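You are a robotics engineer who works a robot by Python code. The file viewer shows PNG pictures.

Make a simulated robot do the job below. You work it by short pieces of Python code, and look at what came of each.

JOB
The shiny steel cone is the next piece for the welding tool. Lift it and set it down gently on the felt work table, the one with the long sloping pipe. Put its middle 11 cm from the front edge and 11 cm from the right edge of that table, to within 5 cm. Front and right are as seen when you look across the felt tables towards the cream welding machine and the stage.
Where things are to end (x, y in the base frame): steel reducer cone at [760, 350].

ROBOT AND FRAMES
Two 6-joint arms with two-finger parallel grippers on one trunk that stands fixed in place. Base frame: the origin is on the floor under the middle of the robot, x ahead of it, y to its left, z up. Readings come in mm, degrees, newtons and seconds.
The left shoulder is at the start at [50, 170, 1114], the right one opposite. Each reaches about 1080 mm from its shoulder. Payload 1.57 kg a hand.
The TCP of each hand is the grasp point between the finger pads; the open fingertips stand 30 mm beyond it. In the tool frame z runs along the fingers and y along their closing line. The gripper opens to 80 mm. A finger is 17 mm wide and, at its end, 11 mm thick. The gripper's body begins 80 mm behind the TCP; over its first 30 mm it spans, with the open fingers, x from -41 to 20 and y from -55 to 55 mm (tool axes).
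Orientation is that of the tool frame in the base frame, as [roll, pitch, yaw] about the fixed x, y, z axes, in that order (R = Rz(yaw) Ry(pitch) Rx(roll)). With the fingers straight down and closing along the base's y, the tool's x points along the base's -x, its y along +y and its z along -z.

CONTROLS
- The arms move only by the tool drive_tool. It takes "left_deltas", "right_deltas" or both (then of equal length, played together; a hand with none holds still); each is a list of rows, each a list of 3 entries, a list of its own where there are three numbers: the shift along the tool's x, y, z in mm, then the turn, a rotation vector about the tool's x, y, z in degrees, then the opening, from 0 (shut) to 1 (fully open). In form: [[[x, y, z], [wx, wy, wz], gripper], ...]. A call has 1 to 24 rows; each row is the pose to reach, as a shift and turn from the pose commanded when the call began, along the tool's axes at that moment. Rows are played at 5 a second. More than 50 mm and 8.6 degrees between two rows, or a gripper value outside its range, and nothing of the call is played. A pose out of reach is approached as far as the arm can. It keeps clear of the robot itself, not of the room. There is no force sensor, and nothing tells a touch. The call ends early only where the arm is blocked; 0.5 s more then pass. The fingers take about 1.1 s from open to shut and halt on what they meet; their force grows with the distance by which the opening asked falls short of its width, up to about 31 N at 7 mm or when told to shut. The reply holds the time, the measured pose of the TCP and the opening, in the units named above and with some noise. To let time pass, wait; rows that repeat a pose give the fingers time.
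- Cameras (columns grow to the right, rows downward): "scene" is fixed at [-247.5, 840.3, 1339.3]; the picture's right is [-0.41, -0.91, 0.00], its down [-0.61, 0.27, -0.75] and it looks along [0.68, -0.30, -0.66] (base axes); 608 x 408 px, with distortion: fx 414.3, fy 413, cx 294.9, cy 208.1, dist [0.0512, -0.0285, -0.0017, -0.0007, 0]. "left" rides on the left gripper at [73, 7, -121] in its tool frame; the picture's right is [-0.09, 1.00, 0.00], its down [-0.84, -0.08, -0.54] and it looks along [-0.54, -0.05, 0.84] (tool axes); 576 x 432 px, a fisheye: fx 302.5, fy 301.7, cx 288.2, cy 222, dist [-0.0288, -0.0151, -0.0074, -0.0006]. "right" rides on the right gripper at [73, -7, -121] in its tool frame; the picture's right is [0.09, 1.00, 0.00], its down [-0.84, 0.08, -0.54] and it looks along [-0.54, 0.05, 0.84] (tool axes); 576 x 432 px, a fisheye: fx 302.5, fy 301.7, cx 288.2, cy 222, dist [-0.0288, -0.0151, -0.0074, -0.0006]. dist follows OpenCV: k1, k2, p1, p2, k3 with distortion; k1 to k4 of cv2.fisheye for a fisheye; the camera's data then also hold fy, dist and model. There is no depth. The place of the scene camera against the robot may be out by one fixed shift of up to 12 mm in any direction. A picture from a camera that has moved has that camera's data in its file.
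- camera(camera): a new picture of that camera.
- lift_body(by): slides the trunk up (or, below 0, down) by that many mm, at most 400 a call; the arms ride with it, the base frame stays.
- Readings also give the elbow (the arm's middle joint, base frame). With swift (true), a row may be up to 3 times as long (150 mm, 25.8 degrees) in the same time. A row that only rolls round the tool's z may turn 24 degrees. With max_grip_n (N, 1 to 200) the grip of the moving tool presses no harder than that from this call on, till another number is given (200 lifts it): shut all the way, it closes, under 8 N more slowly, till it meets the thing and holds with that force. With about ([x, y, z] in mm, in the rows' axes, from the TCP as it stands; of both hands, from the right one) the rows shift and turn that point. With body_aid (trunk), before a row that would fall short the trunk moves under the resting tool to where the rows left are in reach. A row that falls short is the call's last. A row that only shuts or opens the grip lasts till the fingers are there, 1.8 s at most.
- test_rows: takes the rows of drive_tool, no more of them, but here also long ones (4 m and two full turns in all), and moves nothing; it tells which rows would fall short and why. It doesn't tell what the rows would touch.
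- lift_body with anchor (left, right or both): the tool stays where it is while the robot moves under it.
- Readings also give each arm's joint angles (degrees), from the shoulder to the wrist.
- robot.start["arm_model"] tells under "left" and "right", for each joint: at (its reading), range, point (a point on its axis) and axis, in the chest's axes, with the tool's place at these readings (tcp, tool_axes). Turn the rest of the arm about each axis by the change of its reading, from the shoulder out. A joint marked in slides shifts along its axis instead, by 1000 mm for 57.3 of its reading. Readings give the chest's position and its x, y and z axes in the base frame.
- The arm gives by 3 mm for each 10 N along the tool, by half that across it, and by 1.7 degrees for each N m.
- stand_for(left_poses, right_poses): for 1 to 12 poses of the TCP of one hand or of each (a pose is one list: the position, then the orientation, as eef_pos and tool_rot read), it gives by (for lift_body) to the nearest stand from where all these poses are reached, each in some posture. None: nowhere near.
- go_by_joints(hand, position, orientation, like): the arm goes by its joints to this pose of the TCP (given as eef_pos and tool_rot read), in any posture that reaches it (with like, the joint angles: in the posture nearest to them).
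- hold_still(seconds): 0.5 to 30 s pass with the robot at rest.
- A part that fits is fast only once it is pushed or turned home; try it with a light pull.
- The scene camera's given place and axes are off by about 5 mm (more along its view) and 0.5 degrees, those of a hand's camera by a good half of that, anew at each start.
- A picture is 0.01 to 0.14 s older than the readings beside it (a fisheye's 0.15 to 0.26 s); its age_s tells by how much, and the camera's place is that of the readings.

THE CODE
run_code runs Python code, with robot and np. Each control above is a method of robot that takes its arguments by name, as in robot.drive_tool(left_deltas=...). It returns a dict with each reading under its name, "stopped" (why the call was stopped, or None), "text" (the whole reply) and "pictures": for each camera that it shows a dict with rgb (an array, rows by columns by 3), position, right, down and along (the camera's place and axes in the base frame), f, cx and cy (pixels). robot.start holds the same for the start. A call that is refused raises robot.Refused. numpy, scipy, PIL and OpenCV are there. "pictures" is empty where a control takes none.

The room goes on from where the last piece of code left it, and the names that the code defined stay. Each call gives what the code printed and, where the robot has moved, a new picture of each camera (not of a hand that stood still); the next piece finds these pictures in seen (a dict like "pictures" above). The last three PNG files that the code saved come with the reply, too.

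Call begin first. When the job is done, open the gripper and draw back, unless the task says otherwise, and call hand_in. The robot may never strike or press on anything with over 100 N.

Request:
begin()

```text
The code runs in /workdir/runs/start0.
time: 0.0
left_eef_pos: [793.0, 170.5, 893.7]
left_tool_rot: [-180.0, 0.0, 179.9]
left_finger_gap: 79.9
left_joint angles: [0.0, 0.0, 8.9, 10.7, 0.0, -90.0, 0.0]
left_elbow: [691.5, 170.4, 1113.5]
right_eef_pos: [654.1, 24.9, 891.8]
right_tool_rot: [180.0, 0.0, 180.0]
right_finger_gap: 79.8
right_joint angles: [-17.9, 0.0, 7.4, 5.9, 0.0, -90.0, 17.9]
right_elbow: [556.8, -3.7, 1116.3]
trunk travel left (down, up): [-619.0, 351.0]
chest position: [1.3, 0.3, 1113.1]
chest axes: [[1.0, 0.0, -0.0007], [0.0, 1.0, -0.0003], [0.0007, 0.0003, 1.0]]
at 0 s; pictures: scene, right, left
```

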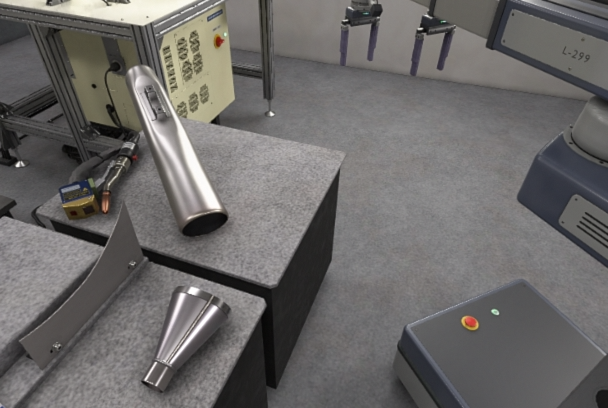

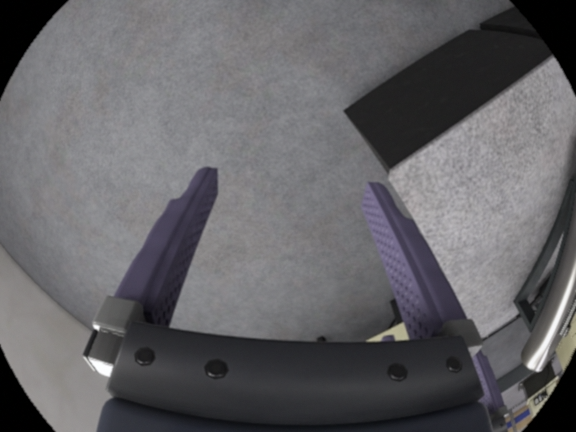

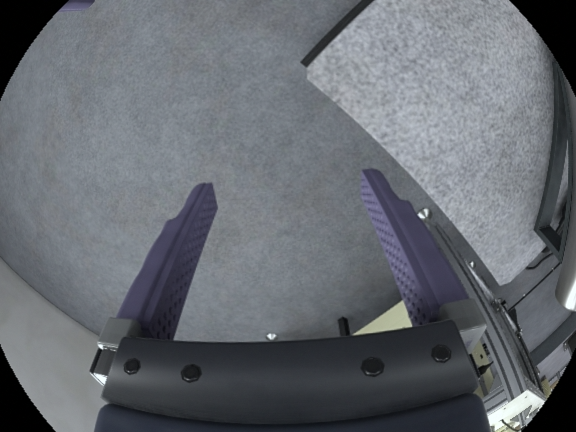

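```python
import cv2, json
from PIL import Image
s=robot.start
print(s.keys())
for k,v in s.items():
    if k not in('pictures','text'): print(k,v)
for c,p in s['pictures'].items():
    print(c,{k:v for k,v in p.items() if k!='rgb'})
Image.fromarray(s['pictures']['scene']['rgb']).resize((1824,1224),Image.LANCZOS).save('scene0.png')
```

```text
dict_keys(['stopped', 'text', 'time', 'left_eef_pos', 'left_tool_rot', 'left_finger_gap', 'left_joint angles', 'left_elbow', 'right_eef_pos', 'right_tool_rot', 'right_finger_gap', 'right_joint angles', 'right_elbow', 'trunk travel left (down, up)', 'chest position', 'chest axes', 'pictures', 'arm_model'])
stopped None
time 0.0
left_eef_pos [793.0, 170.5, 893.7]
left_tool_rot [-180.0, 0.0, 179.9]
left_finger_gap 79.9
left_joint angles [0.0, 0.0, 8.9, 10.7, 0.0, -90.0, 0.0]
left_elbow [691.5, 170.4, 1113.5]
right_eef_pos [654.1, 24.9, 891.8]
right_tool_rot [180.0, 0.0, 180.0]
right_finger_gap 79.8
right_joint angles [-17.9, 0.0, 7.4, 5.9, 0.0, -90.0, 17.9]
right_elbow [556.8, -3.7, 1116.3]
trunk travel left (down, up) [-619.0, 351.0]
chest position [1.3, 0.3, 1113.1]
chest axes [[1.0, 0.0, -0.0007], [0.0, 1.0, -0.0003], [0.0007, 0.0003, 1.0]]
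arm_model {'left': {'at': [0.0, 0.0, 8.88, 10.74, 0.0, -90.0, 0.0], 'range': [[-107.0, 107.0], [0.0, 0.0], [0.0, 14.0], [0.0, 14.0], [-164.0, 164.0], [-115.0, 115.0], [-172.0, 172.0]], 'point': [[49.2, 169.7, -109.2], [49.2, 169.7, 0.8], [484.2, 169.7, 1.1], [691.7, 169.7, 1.3], [691.7, 169.7, 1.3], [791.7, 169.7, 1.3], [791.8, 169.7, -63.7]], 'axis': [[-0.0007, -0.0003, 1.0], [0.0, 0.0, 0.0], [1.0, 0.0, 0.0008], [1.0, 0.0, 0.0008], [-1.0, 0.0, -0.0008], [0.0, -1.0, -0.0003], [-0.0007, -0.0003, 1.0]], 'slides': [False, False, True, True, False, False, False], 'tcp': [791.9, 169.8, -218.7], 'tool_axes': [[-1.0, 0.0, -0.0007], [0.0, 1.0, 0.0003], [0.0007, 0.0003, -1.0]]}, 'right': {'at': [-17.88, 0.0, 7.42, 5.94, 0.03, -89.97, 17.86], 'range': [[-107.0, 107.0], [0.0, 0.0], [0.0, 14.0], [0.0, 14.0], [-164.0, 164.0], [-115.0, 115.0], [-172.0, 172.0]], 'point': [[49.2, -170.3, -109.3], [49.2, -170.3, 0.7], [438.9, -44.6, 1.0], [556.7, -6.6, 1.1], [556.7, -6.6, 1.1], [651.8, 24.1, 1.2], [651.9, 24.2, -63.8]], 'axis': [[0.0007, 0.0003, -1.0], [0.0, 0.0, 0.0], [0.9517, 0.307, 0.0008], [0.9517, 0.307, 0.0008], [0.9517, 0.307, 0.0008], [0.307, -0.9517, -0.0006], [0.001, 0.001, -1.0]], 'slides': [False, False, True, True, False, False, False], 'tcp': [652.1, 24.3, -218.8], 'tool_axes': [[-1.0, -0.0003, -0.001], [-0.0002, 1.0, 0.001], [0.001, 0.001, -1.0]]}}
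scene {'position': array([-247.5,  840.3, 1339.3]), 'right': array([-0.4061, -0.9138,  0.    ]), 'down': array([-0.6058,  0.2692, -0.7487]), 'along': array([ 0.6842, -0.304 , -0.6629]), 'f': 414.3, 'cx': 294.9, 'cy': 208.1, 'fy': 413.0, 'dist': array([ 0.0512, -0.0285, -0.0017, -0.0007,  0.    ]), 'model': 'radial', 'age_s': 0.022}
right {'position': array([ 579.7,   18.8, 1015.5]), 'right': array([-9.160e-02,  9.958e-01, -4.000e-04]), 'down': array([0.837 , 0.0773, 0.5418]), 'along': array([ 0.5395,  0.0493, -0.8406]), 'f': 302.5, 'cx': 288.2, 'cy': 222.0, 'fy': 301.7, 'dist': array([-0.0288, -0.0151, -0.0074, -0.0006]), 'model': 'fisheye', 'age_s': 0.182}
left {'position': array([ 721. ,  177.3, 1014.2]), 'right': array([ 0.0922,  0.9958, -0.0012]), 'down': array([ 0.8368, -0.0768,  0.542 ]), 'along': array([ 0.5396, -0.051 , -0.8404]), 'f': 302.5, 'cx': 288.2, 'cy': 222.0, 'fy': 301.7, 'dist': array([-0.0288, -0.0151, -0.0074, -0.0006]), 'model': 'fisheye', 'age_s': 0.173}
at 0 s; pictures: scene0.png
```

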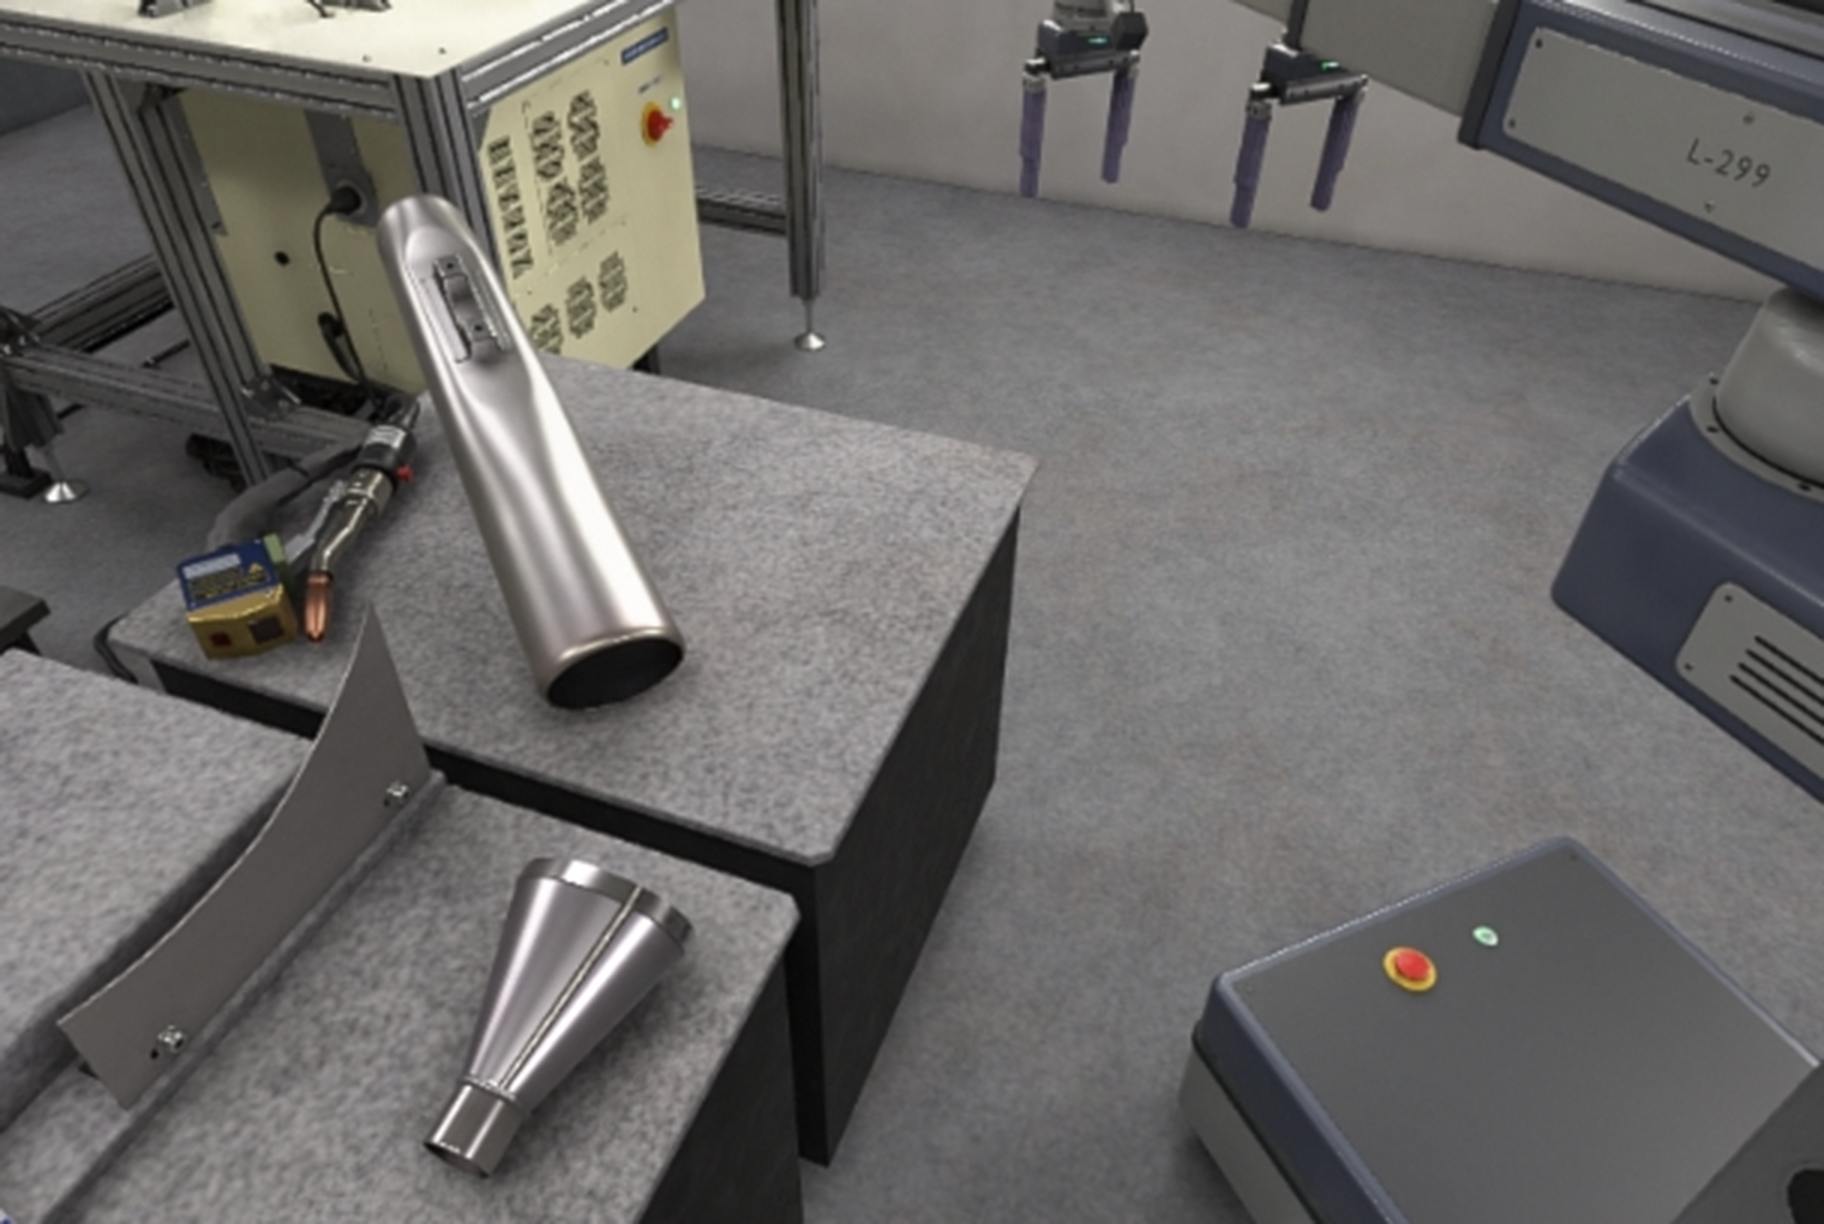

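```python
from scipy.spatial.transform import Rotation as Rot
def K(p): return np.array([[p['f'],0,p['cx']],[0,p.get('fy',p['f']),p['cy']],[0,0,1.]])
def ray(p,uv):
    a=np.array([[uv]],float)
    if p['model']=='fisheye': n=cv2.fisheye.undistortPoints(a,K(p),np.array(p['dist'],float))[0,0]
    else: n=cv2.undistortPoints(a,K(p),np.array(p['dist'],float))[0,0]
    d=n[0]*np.array(p['right'])+n[1]*np.array(p['down'])+np.array(p['along'])
    return np.array(p['position'],float),d/np.linalg.norm(d)
def proj(p,X):
    X=np.atleast_2d(np.array(X,float))-p['position']
    c=np.stack([X@p['right'],X@p['down'],X@p['along']],1)
    if p['model']=='fisheye':
        r=np.hypot(c[:,0],c[:,1]); th=np.arctan2(r,c[:,2]); k=p['dist']
        td=th*(1+k[0]*th**2+k[1]*th**4+k[2]*th**6+k[3]*th**8)
        return np.stack([p['f']*td*c[:,0]/np.maximum(r,1e-9)+p['cx'],p['fy']*td*c[:,1]/np.maximum(r,1e-9)+p['cy']],1)
    return cv2.projectPoints(c,np.zeros(3),np.zeros(3),K(p),np.array(p['dist'],float))[0][:,0]
def tri(*obs):
    A=np.zeros((3,3));b=np.zeros(3);L=[]
    for p,uv in obs:
        o,d=ray(p,uv);M=np.eye(3)-np.outer(d,d);A+=M;b+=M@o;L.append((o,M))
    x=np.linalg.solve(A,b)
    return x.round(1),[round(np.linalg.norm(M@(x-o)),1) for o,M in L]
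def onz(p,uv,z):
    o,d=ray(p,uv);return (o+d*(z-o[2])/d[2]).round(1)
P0=s['pictures']
print(tri((P0['scene'],(346,153)),(P0['left'],(306,68)),(P0['right'],(388,174))))
print('floor',onz(P0['scene'],(332,259),0),onz(P0['scene'],(276,388),0),onz(P0['right'],(345,111),0))
for z in (400,450,500,550):
    print(z,[onz(P0['scene'],uv,z) for uv in [(346,153),(273,288),(36,210),(266,303),(148,259),(202,298),(153,385)]])
```

```text
(array([754.8, 204.7, 553.2]), [np.float64(3.6), np.float64(6.7), np.float64(7.3)])
floor [769.1 214.9   0. ] [350.1 641.9   0. ] [765.1 229.5   0. ]
400 [array([944.6,  85.9, 400. ]), array([437. , 603.3, 400. ]), array([1063.6, 1205.4,  400. ]), array([397.9, 639.2, 400. ]), array([689.5, 903.5, 400. ]), array([484.8, 792.9, 400. ]), array([293.7, 954.6, 400. ])]
450 [array([881.1, 126.1, 450. ]), array([400.6, 615.9, 450. ]), array([ 993.9, 1185.9,  450. ]), array([363.5, 649.9, 450. ]), array([639.6, 900.2, 450. ]), array([445.8, 795.4, 450. ]), array([264.9, 948.5, 450. ])]
500 [array([817.7, 166.3, 500. ]), array([364.2, 628.5, 500. ]), array([ 924.1, 1166.5,  500. ]), array([329.2, 660.6, 500. ]), array([589.7, 896.8, 500. ]), array([406.9, 798. , 500. ]), array([236.1, 942.5, 500. ])]
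550 [array([754.2, 206.4, 550. ]), array([327.7, 641.1, 550. ]), array([ 854.3, 1147.1,  550. ]), array([294.8, 671.3, 550. ]), array([539.9, 893.4, 550. ]), array([367.9, 800.5, 550. ]), array([207.3, 936.4, 550. ])]
at 0 s; pictures: none, as the robot has not moved
```

```python
print('pipe end',tri((P0['scene'],(140,70)),(P0['right'],(535,365))))
print('pipe end',tri((P0['scene'],(140,70)),(P0['left'],(574,308))))
state=dict(s)
def Rof(rpy): return Rot.from_euler('xyz',rpy,degrees=True)
def pose(h='left'):
    return np.array(state[h+'_eef_pos'],float),Rof(state[h+'_tool_rot'])
def upd(r):
    global state
    state=dict(r); 
    print('t',r['time'],'stopped',r['stopped'],'L',r['left_eef_pos'],r['left_tool_rot'],r['left_finger_gap'],r['left_joint angles'],'chest',r['chest position'])
    return r
def rows_to(pos,R=None,g=1.0,step=30,astep=6,h='left'):
    p0,R0=pose(h)
    if R is None: R=R0
    d=R0.inv().apply(np.array(pos,float)-p0); w=(R0.inv()*R).as_rotvec(degrees=True)
    n=int(max(1,np.ceil(np.linalg.norm(d)/step),np.ceil(np.linalg.norm(w)/astep)))
    return [[(d*i/n).tolist(),(w*i/n).tolist(),g] for i in range(1,n+1)]
def down(yaw): return Rof([180,0,180+yaw])
print(robot.stand_for(left_poses=[[280,830,1000,180,0,180+70]]))
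print(robot.stand_for(left_poses=[[280,830,600,180,0,180+45]]))
```

```text
pipe end (array([1132.8,  766.3,  790. ]), [np.float64(5.5), np.float64(5.5)])
pipe end (array([1135.5,  766.9,  792.8]), [np.float64(9.2), np.float64(9.2)])
{'stopped': None, 'text': 'by: None', 'by': None, 'pictures': {}}
{'stopped': None, 'text': 'by: None', 'by': None, 'pictures': {}}
at 0 s; pictures: scene
```

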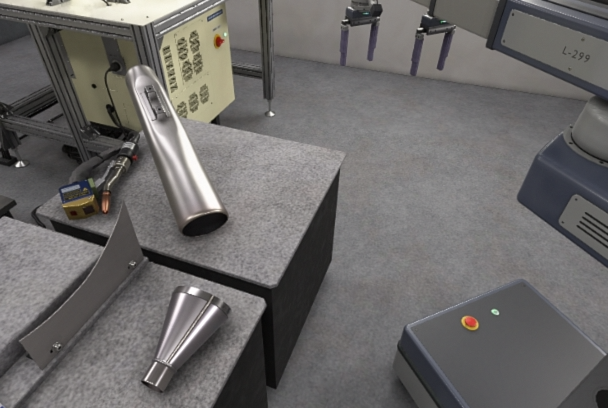

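```python
print(robot.stand_for(left_poses=[[280,830,894,180,0,-110]])['text'])
print(robot.stand_for(left_poses=[[793,170,894,180,0,180]])['text'])
print(robot.stand_for(left_poses=[[793,170,700,180,0,180]])['text'])
def arc_rows(a1,r1,yaw1,g=1.0,n=None,dz=0):
    p0,R0=pose(); sh=np.array([50,170.])
    v=p0[:2]-sh; a0=np.degrees(np.arctan2(v[1],v[0])); r0=np.linalg.norm(v)
    R1=down(yaw1) if np.isscalar(yaw1) else yaw1
    w=(R0.inv()*R1).as_rotvec(degrees=True)
    n=n or int(max(abs(a1-a0)/3,abs(r1-r0)/30,np.linalg.norm(w)/6,1))+1
    rows=[]
    for i in range(1,n+1):
        t=i/n;a=np.radians(a0+(a1-a0)*t);r=r0+(r1-r0)*t
        p=np.array([sh[0]+r*np.cos(a),sh[1]+r*np.sin(a),p0[2]+dz*t])
        rows.append([R0.inv().apply(p-p0).tolist(),(w*t).tolist(),g])
    return rows
print(robot.test_rows(left_deltas=arc_rows(70,700,70))['text'])
```

```text
by: 0.0
by: 0.0
by: None
every row is in reach
at 0 s; pictures: scene
```

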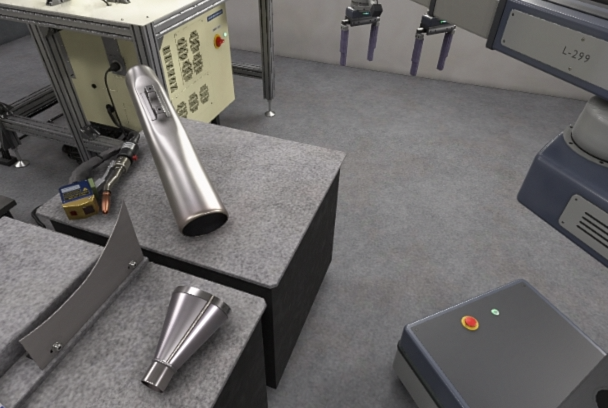

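```python
views=[]
def snap(c='left'):
    p=robot.camera(camera=c)['pictures'][c]; views.append(p); return p
r=upd(robot.drive_tool(left_deltas=arc_rows(25,600,25))); robot.hold_still(seconds=0.5)
v1=snap(); Image.fromarray(v1['rgb']).resize((1152,864),Image.LANCZOS).save('v1.png')
r=upd(robot.drive_tool(left_deltas=arc_rows(68,600,68))); robot.hold_still(seconds=0.5)
v2=snap(); Image.fromarray(v2['rgb']).resize((1152,864),Image.LANCZOS).save('v2.png')
```

```text
t 2.5 stopped None L [593.6, 423.1, 892.9] [-179.9, -0.3, -154.8] 79.9 [25.0, 0.0, 4.9, 6.6, 0.1, -90.2, 0.3] chest [1.1, 0.7, 1113.1]
t 6.4 stopped None L [275.1, 730.4, 894.4] [-179.5, -0.1, -112.2] 79.9 [68.2, 0.0, 5.0, 6.6, 0.5, -89.9, -0.5] chest [-1.7, 2.3, 1114.1]
at 7 s; pictures: scene, left, v1.png, v2.png
```

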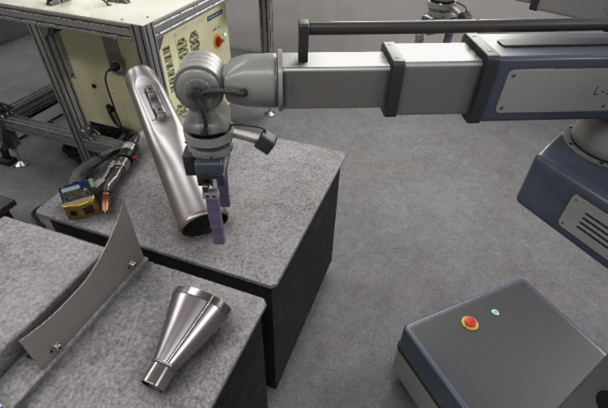

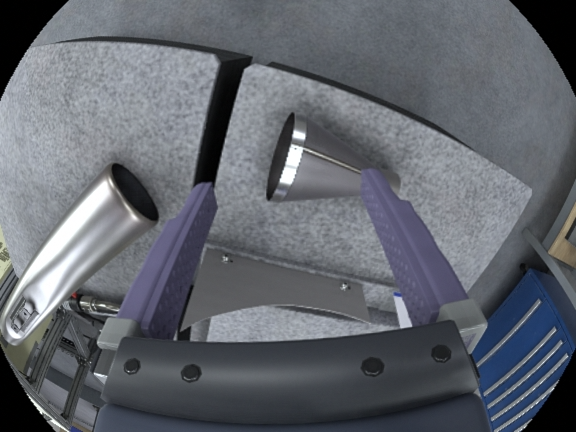

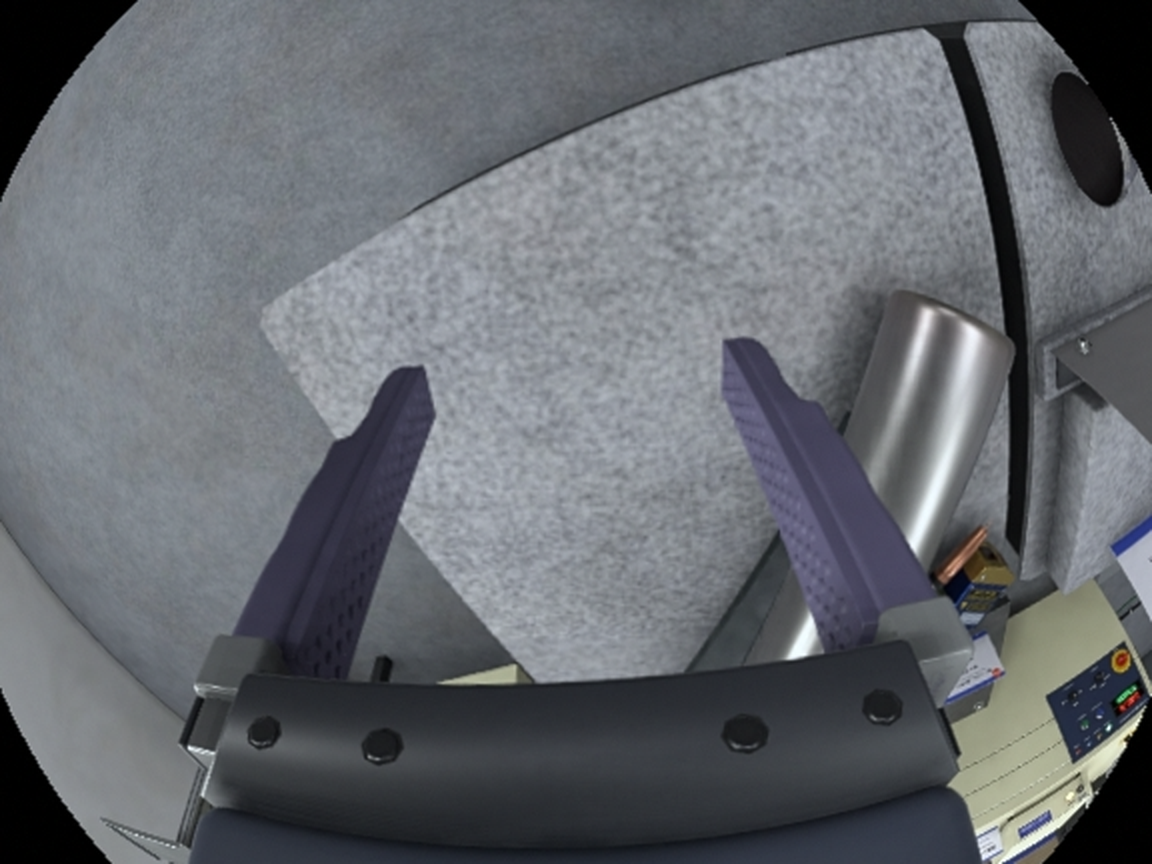

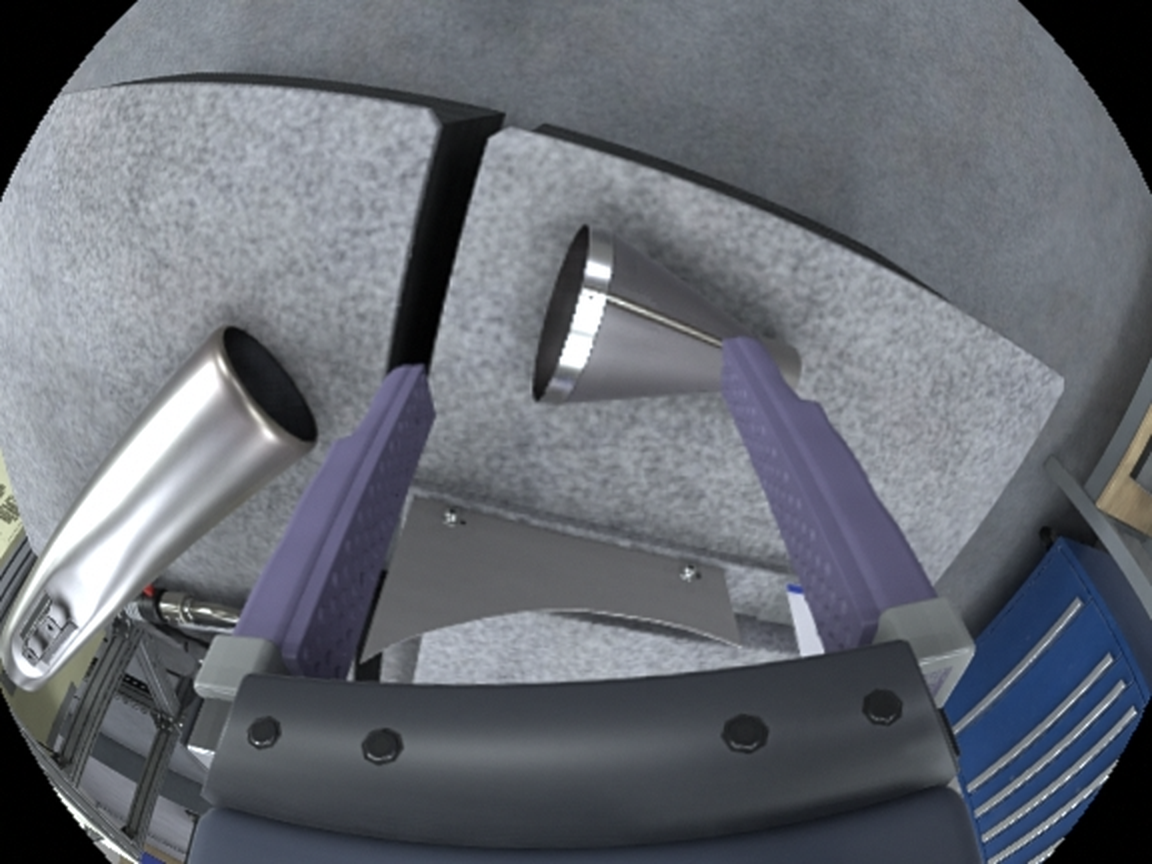

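```python
r=upd(robot.drive_tool(left_deltas=arc_rows(73,760,45))); robot.hold_still(seconds=0.5)
v3=snap(); Image.fromarray(v3['rgb']).resize((1152,864),Image.LANCZOS).save('v3.png')
r=upd(robot.drive_tool(left_deltas=arc_rows(82,760,100))); robot.hold_still(seconds=0.5)
v4=snap(); Image.fromarray(v4['rgb']).resize((1152,864),Image.LANCZOS).save('v4.png')
```

```text
t 9.0 stopped None L [270.8, 894.6, 892.4] [179.6, 0.4, -134.7] 79.9 [73.0, 0.0, 9.4, 10.9, -0.2, -89.4, -27.7] chest [-1.5, 2.5, 1114.1]
t 10.4 stopped None L [253.7, 899.3, 892.4] [179.7, 0.3, -126.5] 79.9 [74.3, 0.0, 9.4, 10.9, -0.2, -89.5, -20.8] chest [-1.5, 2.5, 1114.1]
at 11 s; pictures: scene, left, v3.png, v4.png
```

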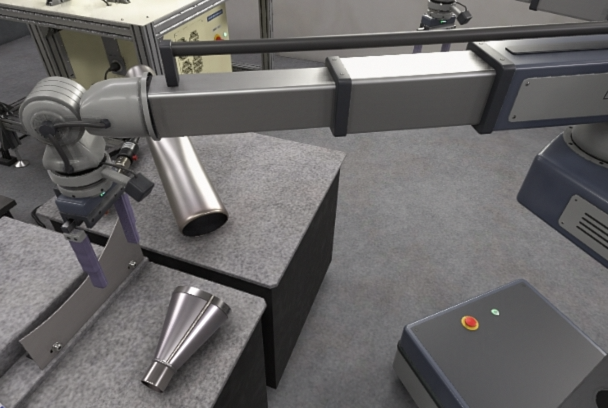

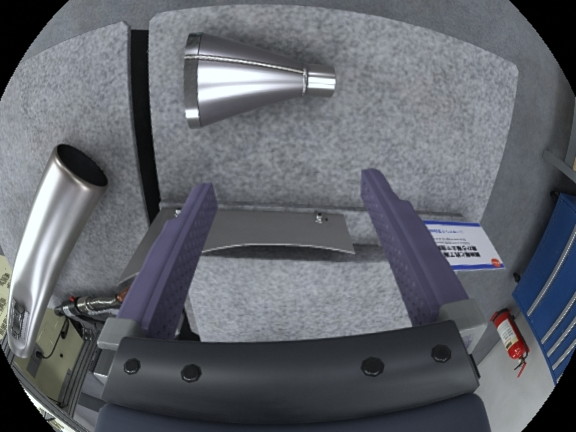

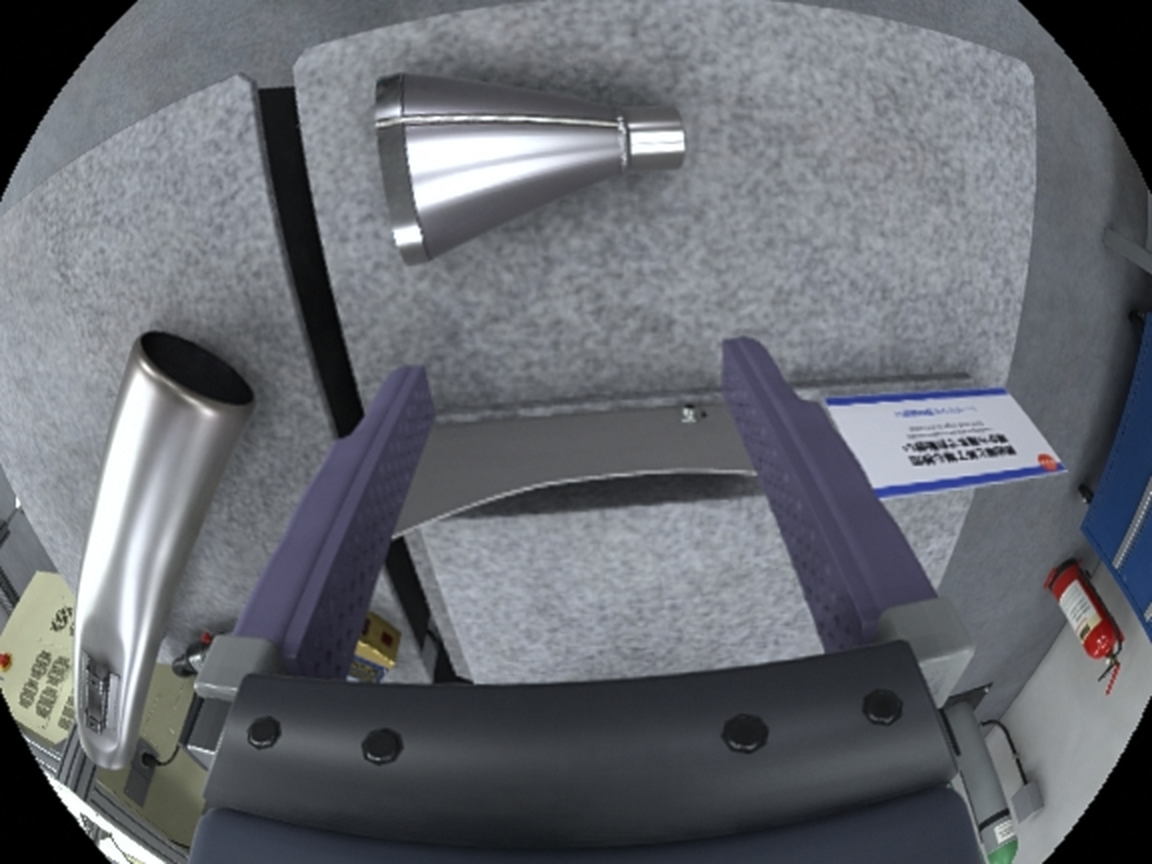

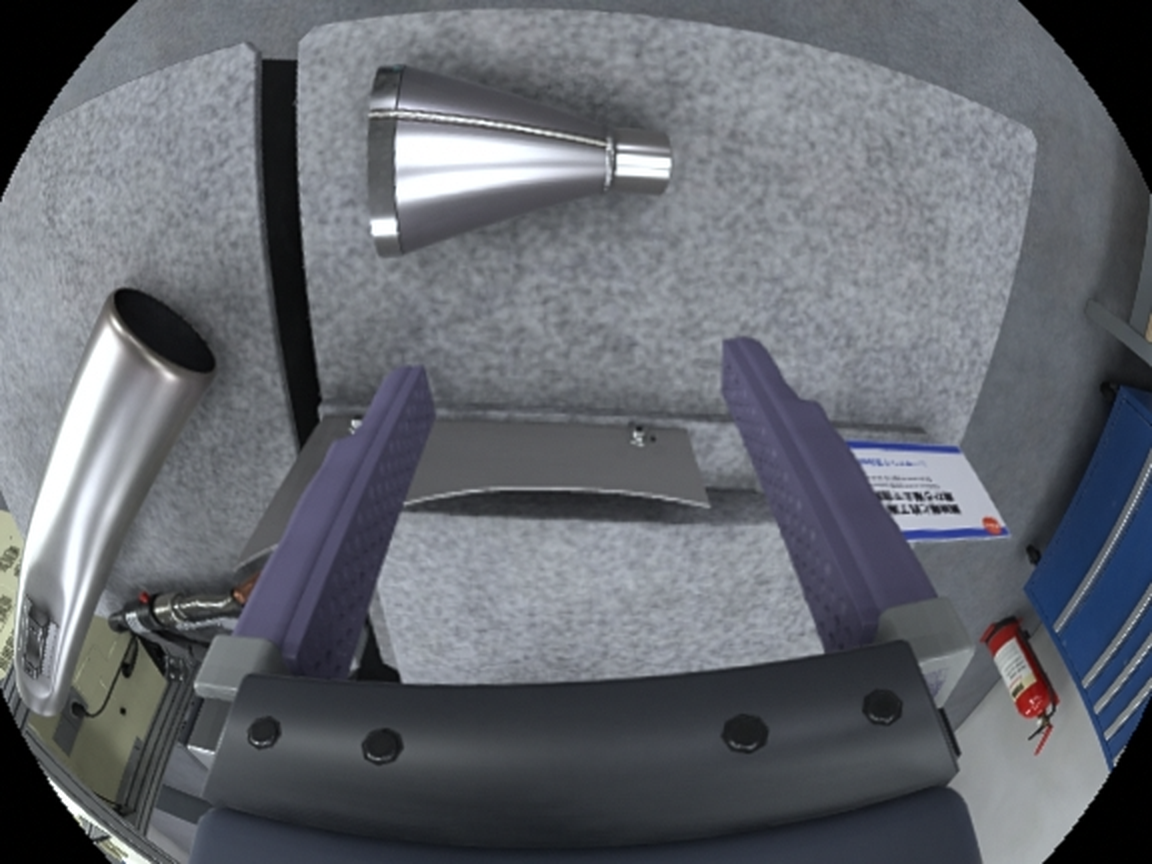

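```python
print(r['text'])
def crop(p,x0,y0,x1,y1,k,name,pts=None):
    im=np.array(Image.fromarray(p['rgb'][y0:y1,x0:x1]).resize(((x1-x0)*k,(y1-y0)*k),Image.BICUBIC))
    if pts is not None:
        for u,v in pts: cv2.circle(im,(int(round((u-x0+.5)*k-.5)),int(round((v-y0+.5)*k-.5))),1,(255,0,0),-1)
    Image.fromarray(im).save(name); return im
crop(P0['scene'],120,270,260,408,7,'c0.png');crop(v3,170,20,360,145,6,'c3.png');crop(v2,250,100,420,215,6,'c2.png');
```

```text
time: 10.4
left_eef_pos: [253.7, 899.3, 892.4]
left_tool_rot: [179.7, 0.3, -126.5]
left_finger_gap: 79.9
left_joint angles: [74.3, 0.0, 9.4, 10.9, -0.2, -89.5, -20.8]
left_elbow: [227.5, 798.1, 1118.0]
left hand out of reach, approached as far as the arm can: row 2 (row 2: the arm can't take that pose from this posture; short by 6.0 mm and 3.0 degrees)
right_eef_pos: [653.6, 24.6, 893.4]
right_tool_rot: [180.0, 0.0, 180.0]
right_finger_gap: 79.8
right_joint angles: [-17.8, 0.0, 7.4, 5.9, 0.0, -90.0, 17.8]
right_elbow: [558.8, -9.3, 1113.3]
left joints allow a turn about the tool's z of: [150.0, -190.0]
trunk travel left (down, up): [-619.0, 351.0]
chest position: [-1.5, 2.5, 1114.1]
chest axes: [[1.0, -0.0001, -0.0001], [0.0001, 1.0, -0.0013], [0.0001, 0.0013, 1.0]]
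at 11 s; pictures: c0.png, c3.png, c2.png
```

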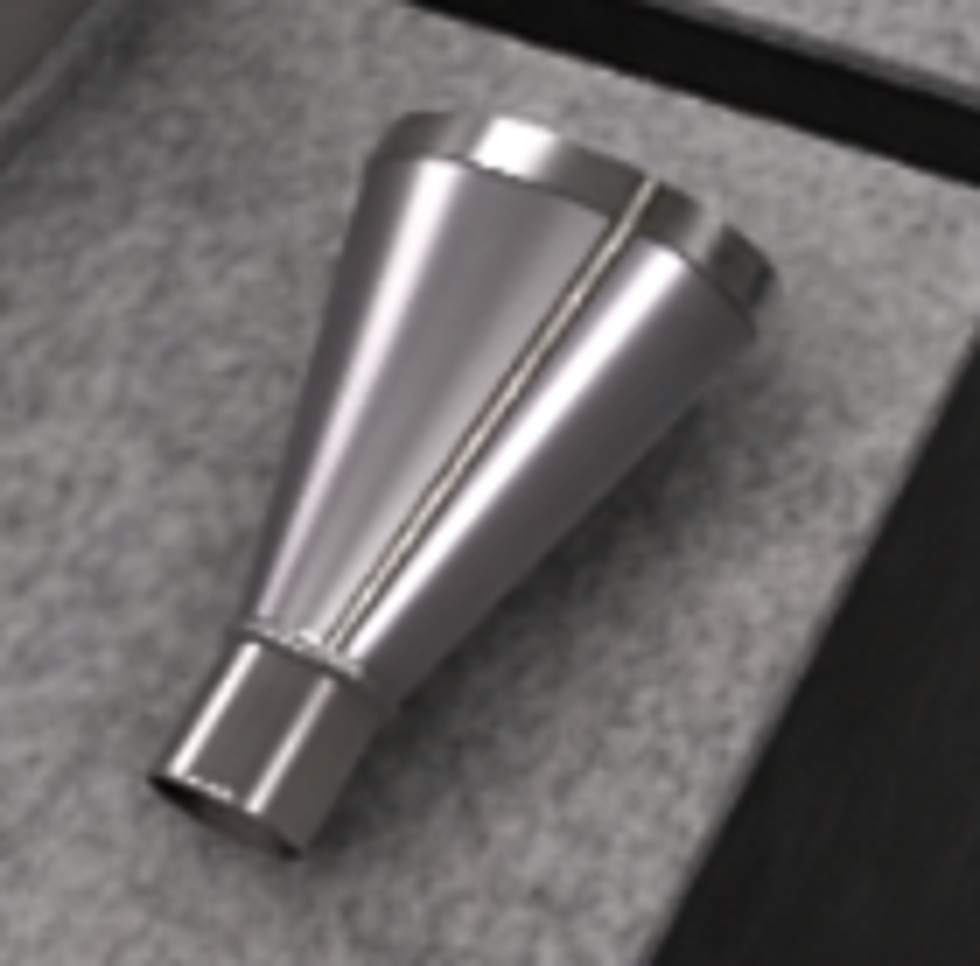

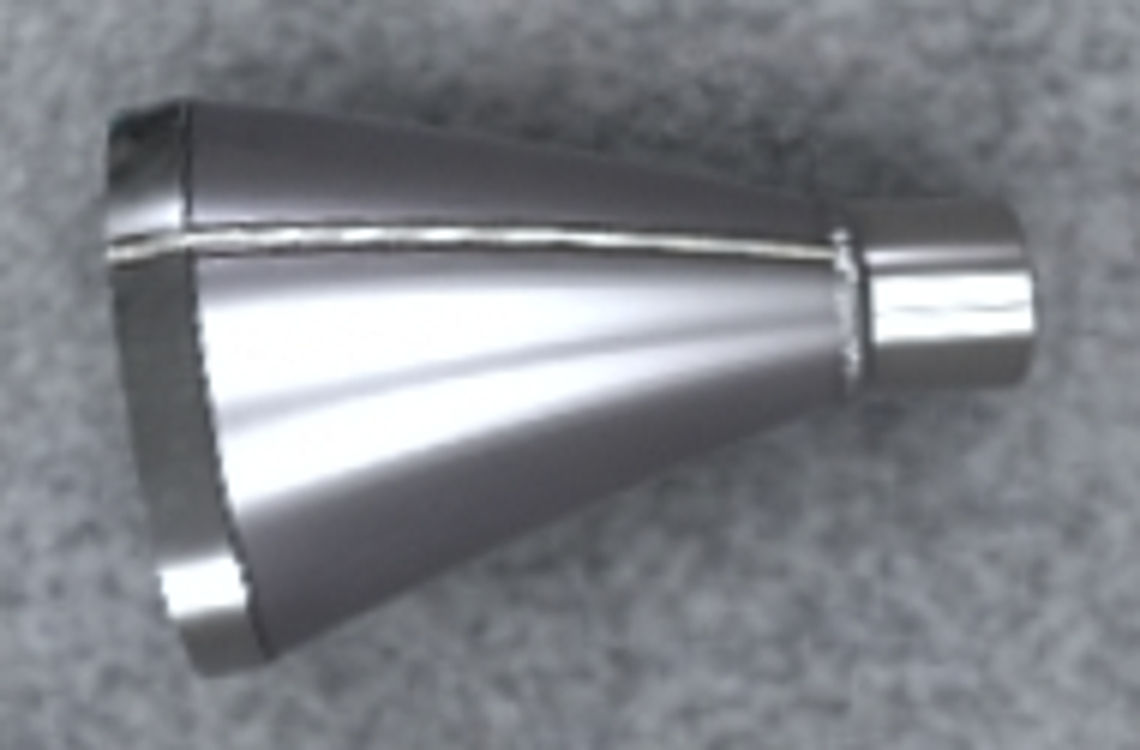

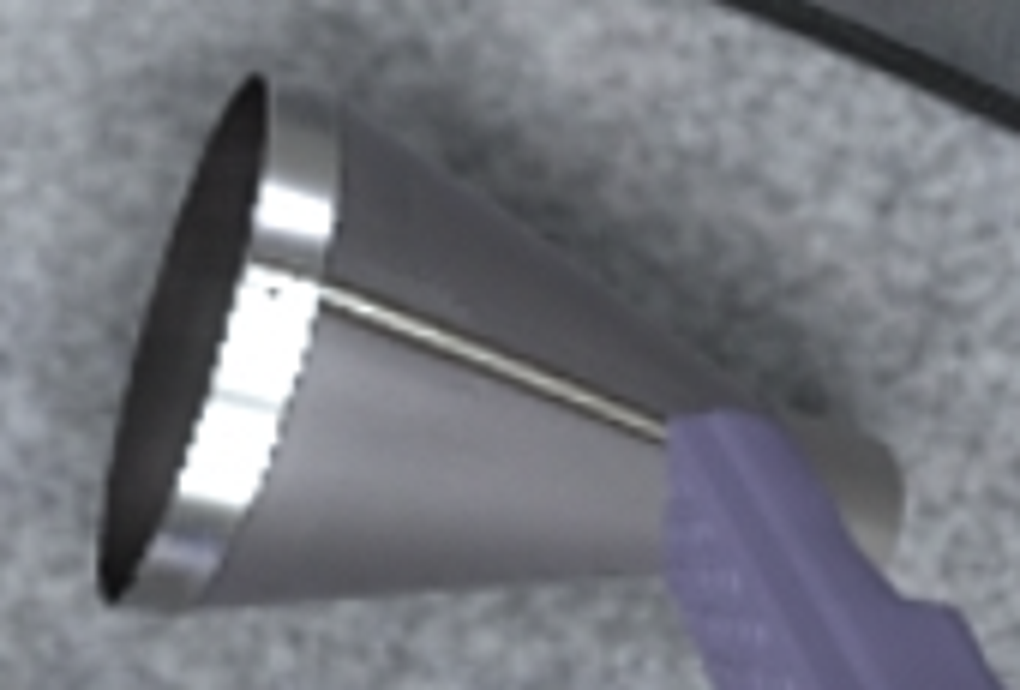

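```python
from scipy.optimize import least_squares
def cp(x0,y0,k): return lambda u,v:(x0+(u+.5)/k-.5,y0+(v+.5)/k-.5)
f0,f3,f2=cp(120,270,7),cp(170,20,6),cp(250,100,6)
S=P0['scene']
print('seam big',tri((S,f0(652,180)),(v3,f3(108,253)),(v2,f2(247,262))))
print('seam j',tri((S,f0(617,220)),(v3,f3(190,240)),(v2,f2(322,290))))
print('seam neck',tri((S,f0(330,645)),(v3,f3(838,252))))
print('tables',tri((S,(266,303)),(v3,(147.5,33)),(v2,(243.5,70))), tri((S,(277,286)),(v3,(120,37)),(v2,(215,54))), tri((v1,(130,158)),(S,(346,153)),(P0['left'],(306,68))))
def frame(q):
    yaw,pit=np.radians(q[3]),np.radians(q[4])
    a=np.array([np.cos(yaw)*np.cos(pit),np.sin(yaw)*np.cos(pit),-np.sin(pit)])
    e1=np.cross([0,0,1],a);e1/=np.linalg.norm(e1);e2=np.cross(a,e1)
    return np.array(q[:3]),a,e1,e2
def prof(q): Rb,l1,l2,Rs,l3=q[5:10]; return [(0,Rb),(l1,Rb),(l2,Rs),(l3,Rs)]
TH=np.linspace(0,2*np.pi,361)
def ring(q,i):
    B,a,e1,e2=frame(q);t,r=prof(q)[i]
    return B+t*a+r*(np.outer(np.cos(TH),e1)+np.outer(np.sin(TH),e2))
def dpoly(P,uv):
    A=P[:-1];D=P[1:]-A;t=np.clip(((uv-A)*D).sum(1)/np.maximum((D*D).sum(1),1e-12),0,1)
    return np.linalg.norm(A+t[:,None]*D-uv,axis=1).min()
def sil(q,p,uv,i):
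    B,a,e1,e2=frame(q);(t0,r0),(t1,r1)=prof(q)[i:i+2];o,d=ray(p,uv)
    X=o+np.outer(np.arange(100,1200,0.5),d)-B;t=X@a;rr=np.linalg.norm(X-np.outer(t,a),axis=1)
    g=rr-(r0+(r1-r0)*(t-t0)/(t1-t0));j=g.argmin();return g[j]*p['f']/(100+.5*j)
obs=[(S,f0,{0:[(410,113),(500,117),(580,143),(652,178),(730,228),(777,275)],1:[(420,160),(500,170),(617,218),(700,270),(748,315)],2:[(250,628),(300,640),(365,678)],3:[(152,778),(200,785),(250,808),(298,850),(220,828)]},{1:[(350,220),(300,420),(255,590),(700,390),(560,530),(420,678)],2:[(200,690),(345,780)]}),
(v3,f3,{0:[(110,130),(108,253),(130,420),(160,580),(195,665)],1:[(187,110),(190,240),(212,420),(245,580),(265,650)],2:[(843,240),(852,300),(853,370)],3:[(1020,215),(1036,290),(1030,365)]},{1:[(300,108),(500,135),(750,190),(350,615),(550,515),(780,420)],2:[(900,200),(980,198),(900,390),(990,388)]}),
(v2,f2,{0:[(257,73),(200,160),(140,340),(100,540),(112,603),(178,480),(222,350),(247,250),(268,130)],1:[(343,140),(325,270),(290,410),(245,520)],3:[(903,490)]},{1:[(420,160),(600,285),(700,355),(300,602),(500,587),(640,575)]})]
def res(q,obs=obs,shift=True):
    out=[]
    for n,(p,f,rg,sl) in enumerate(obs):
        if shift and p is S:
            p=dict(p);p['position']=p['position']+q[10:13]
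        for i,pts in rg.items():
            P=proj(p,ring(q,i)); out+=[dpoly(P,np.array(f(*u))) for u in pts]
        for i,pts in sl.items(): out+=[sil(q,p,f(*u),i) for u in pts]
    if shift: out+=list(q[10:13]/6)
    return np.array(out)
q0=np.array([340,780,615,135,12,62,15,160,22,200,0,0,0.])
fit=least_squares(res,q0,diff_step=None,x_scale=1,loss='soft_l1');q=fit.x
print(q.round(1),np.sqrt(np.mean(fit.fun**2)))
for i in range(4): print(i,ring(q,i)[:-1].mean(0).round(1),ring(q,i)[:,2].min().round(1))
def model_pts(q): return np.vstack([ring(q,i)[::4] for i in range(4)])
crop(v3,170,20,360,145,6,'c3.png',proj(v3,model_pts(q)));crop(v4,170,20,360,145,6,'c4.png',proj(v4,model_pts(q)));crop(v1,490,10,576,130,6,'c1.png',proj(v1,model_pts(q)));
```

```text
seam big (array([293.6, 772.2, 649. ]), [np.float64(12.4), np.float64(11.9), np.float64(1.1)])
seam j (array([282.4, 785. , 649.8]), [np.float64(12.3), np.float64(11.7), np.float64(1.1)])
seam neck (array([208.1, 889.3, 607.2]), [np.float64(9.7), np.float64(9.7)])
tables (array([312.8, 657.1, 539.6]), [np.float64(13.9), np.float64(14.2), np.float64(5.1)]) (array([337.9, 616.2, 551.8]), [np.float64(15.3), np.float64(12.4), np.float64(3.2)]) (array([756.1, 199.1, 557.7]), [np.float64(14.3), np.float64(10.8), np.float64(6.8)])
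[320.3 784.3 625.  135.    9.   62.8  15.5 154.5  21.9 196.9  38.8  -1.9
 -63.7] 2.5465393782433896
0 [320.3 784.3 625. ] 563.0
1 [309.5 795.1 622.6] 560.6
2 [212.4 892.3 600.9] 579.3
3 [182.8 921.8 594.3] 572.7
at 11 s; pictures: c3.png, c4.png, c1.png
```

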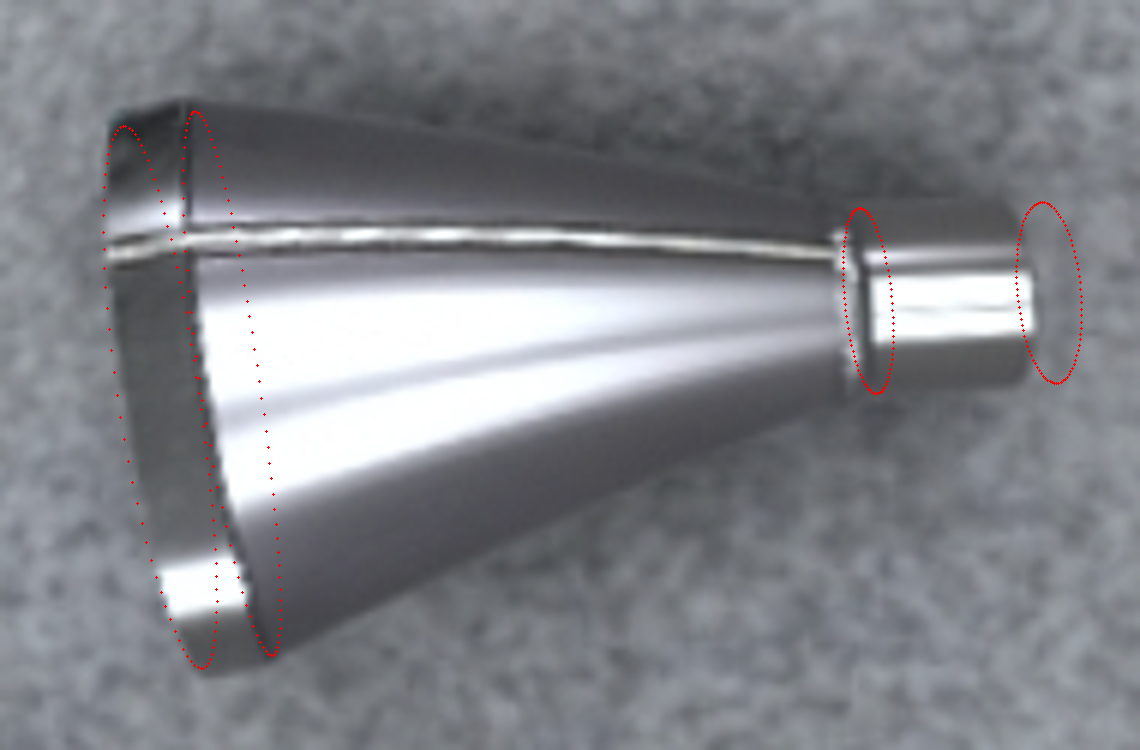

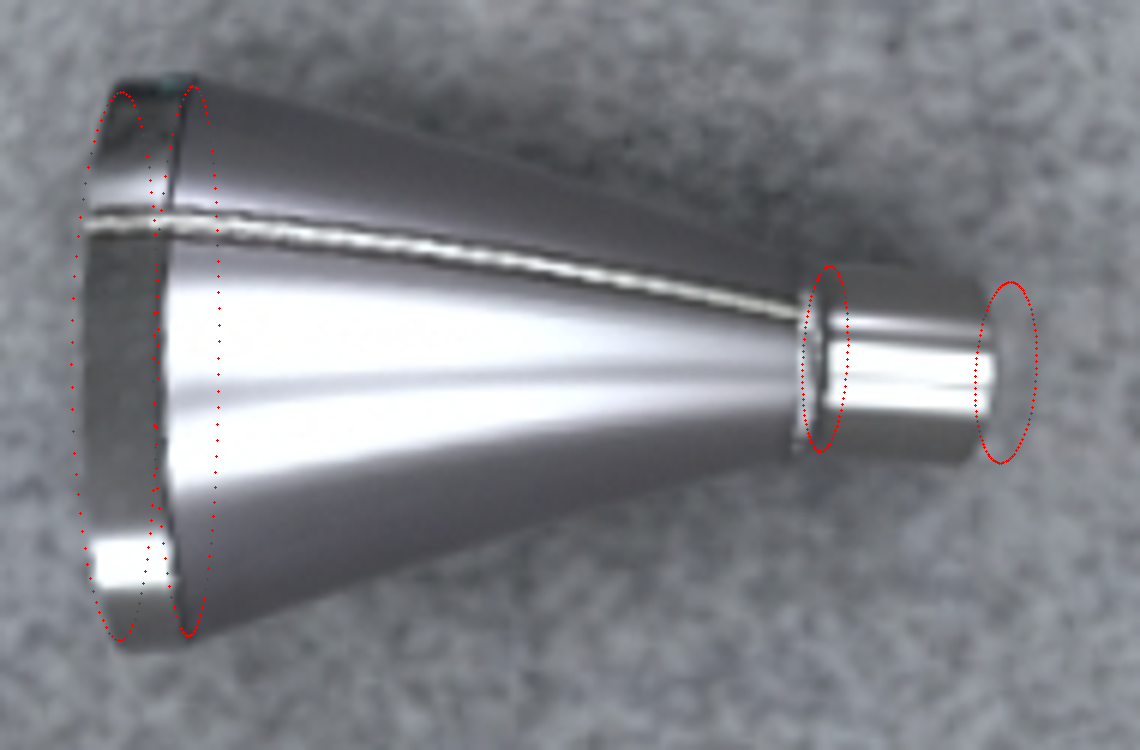

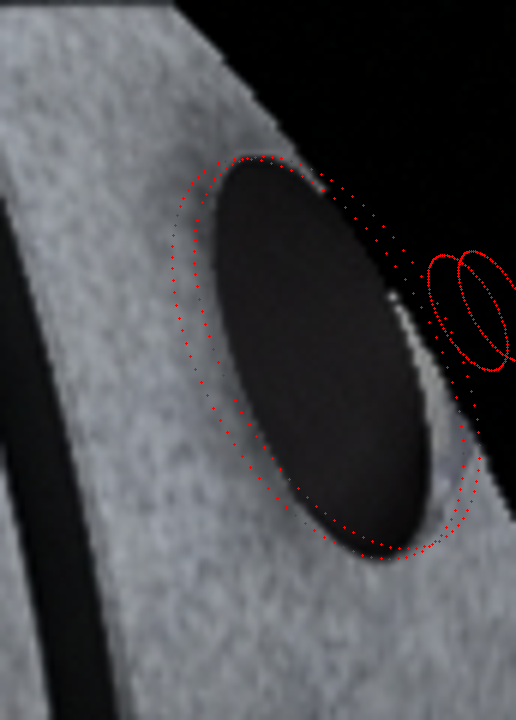

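```python
r=upd(robot.go_by_joints(hand='left',position=[240,865,894],orientation=[180,0,135])); robot.hold_still(seconds=0.6)
print(r['text'])
v5=snap(); Image.fromarray(v5['rgb']).resize((1152,864),Image.LANCZOS).save('v5.png')
```

```text
t 13.4 stopped None L [239.8, 864.6, 892.5] [179.8, -0.1, 135.0] 79.9 [74.7, 0.0, 8.5, 9.8, 0.0, -89.9, -119.7] chest [-1.5, 2.5, 1114.1]
time: 13.4
left_eef_pos: [239.8, 864.6, 892.5]
left_tool_rot: [179.8, -0.1, 135.0]
left_finger_gap: 79.9
left_joint angles: [74.7, 0.0, 8.5, 9.8, 0.0, -89.9, -119.7]
left_elbow: [216.5, 766.2, 1112.7]
right_eef_pos: [653.5, 24.6, 893.4]
right_tool_rot: [180.0, 0.0, 180.0]
right_finger_gap: 79.8
right_joint angles: [-17.8, 0.0, 7.4, 5.9, 0.0, -90.0, 17.8]
right_elbow: [558.8, -9.3, 1113.3]
trunk travel left (down, up): [-619.0, 351.0]
chest position: [-1.5, 2.5, 1114.1]
chest axes: [[1.0, 0.0, -0.0001], [0.0, 1.0, -0.0012], [0.0001, 0.0012, 1.0]]
at 14 s; pictures: scene, left, v5.png
```

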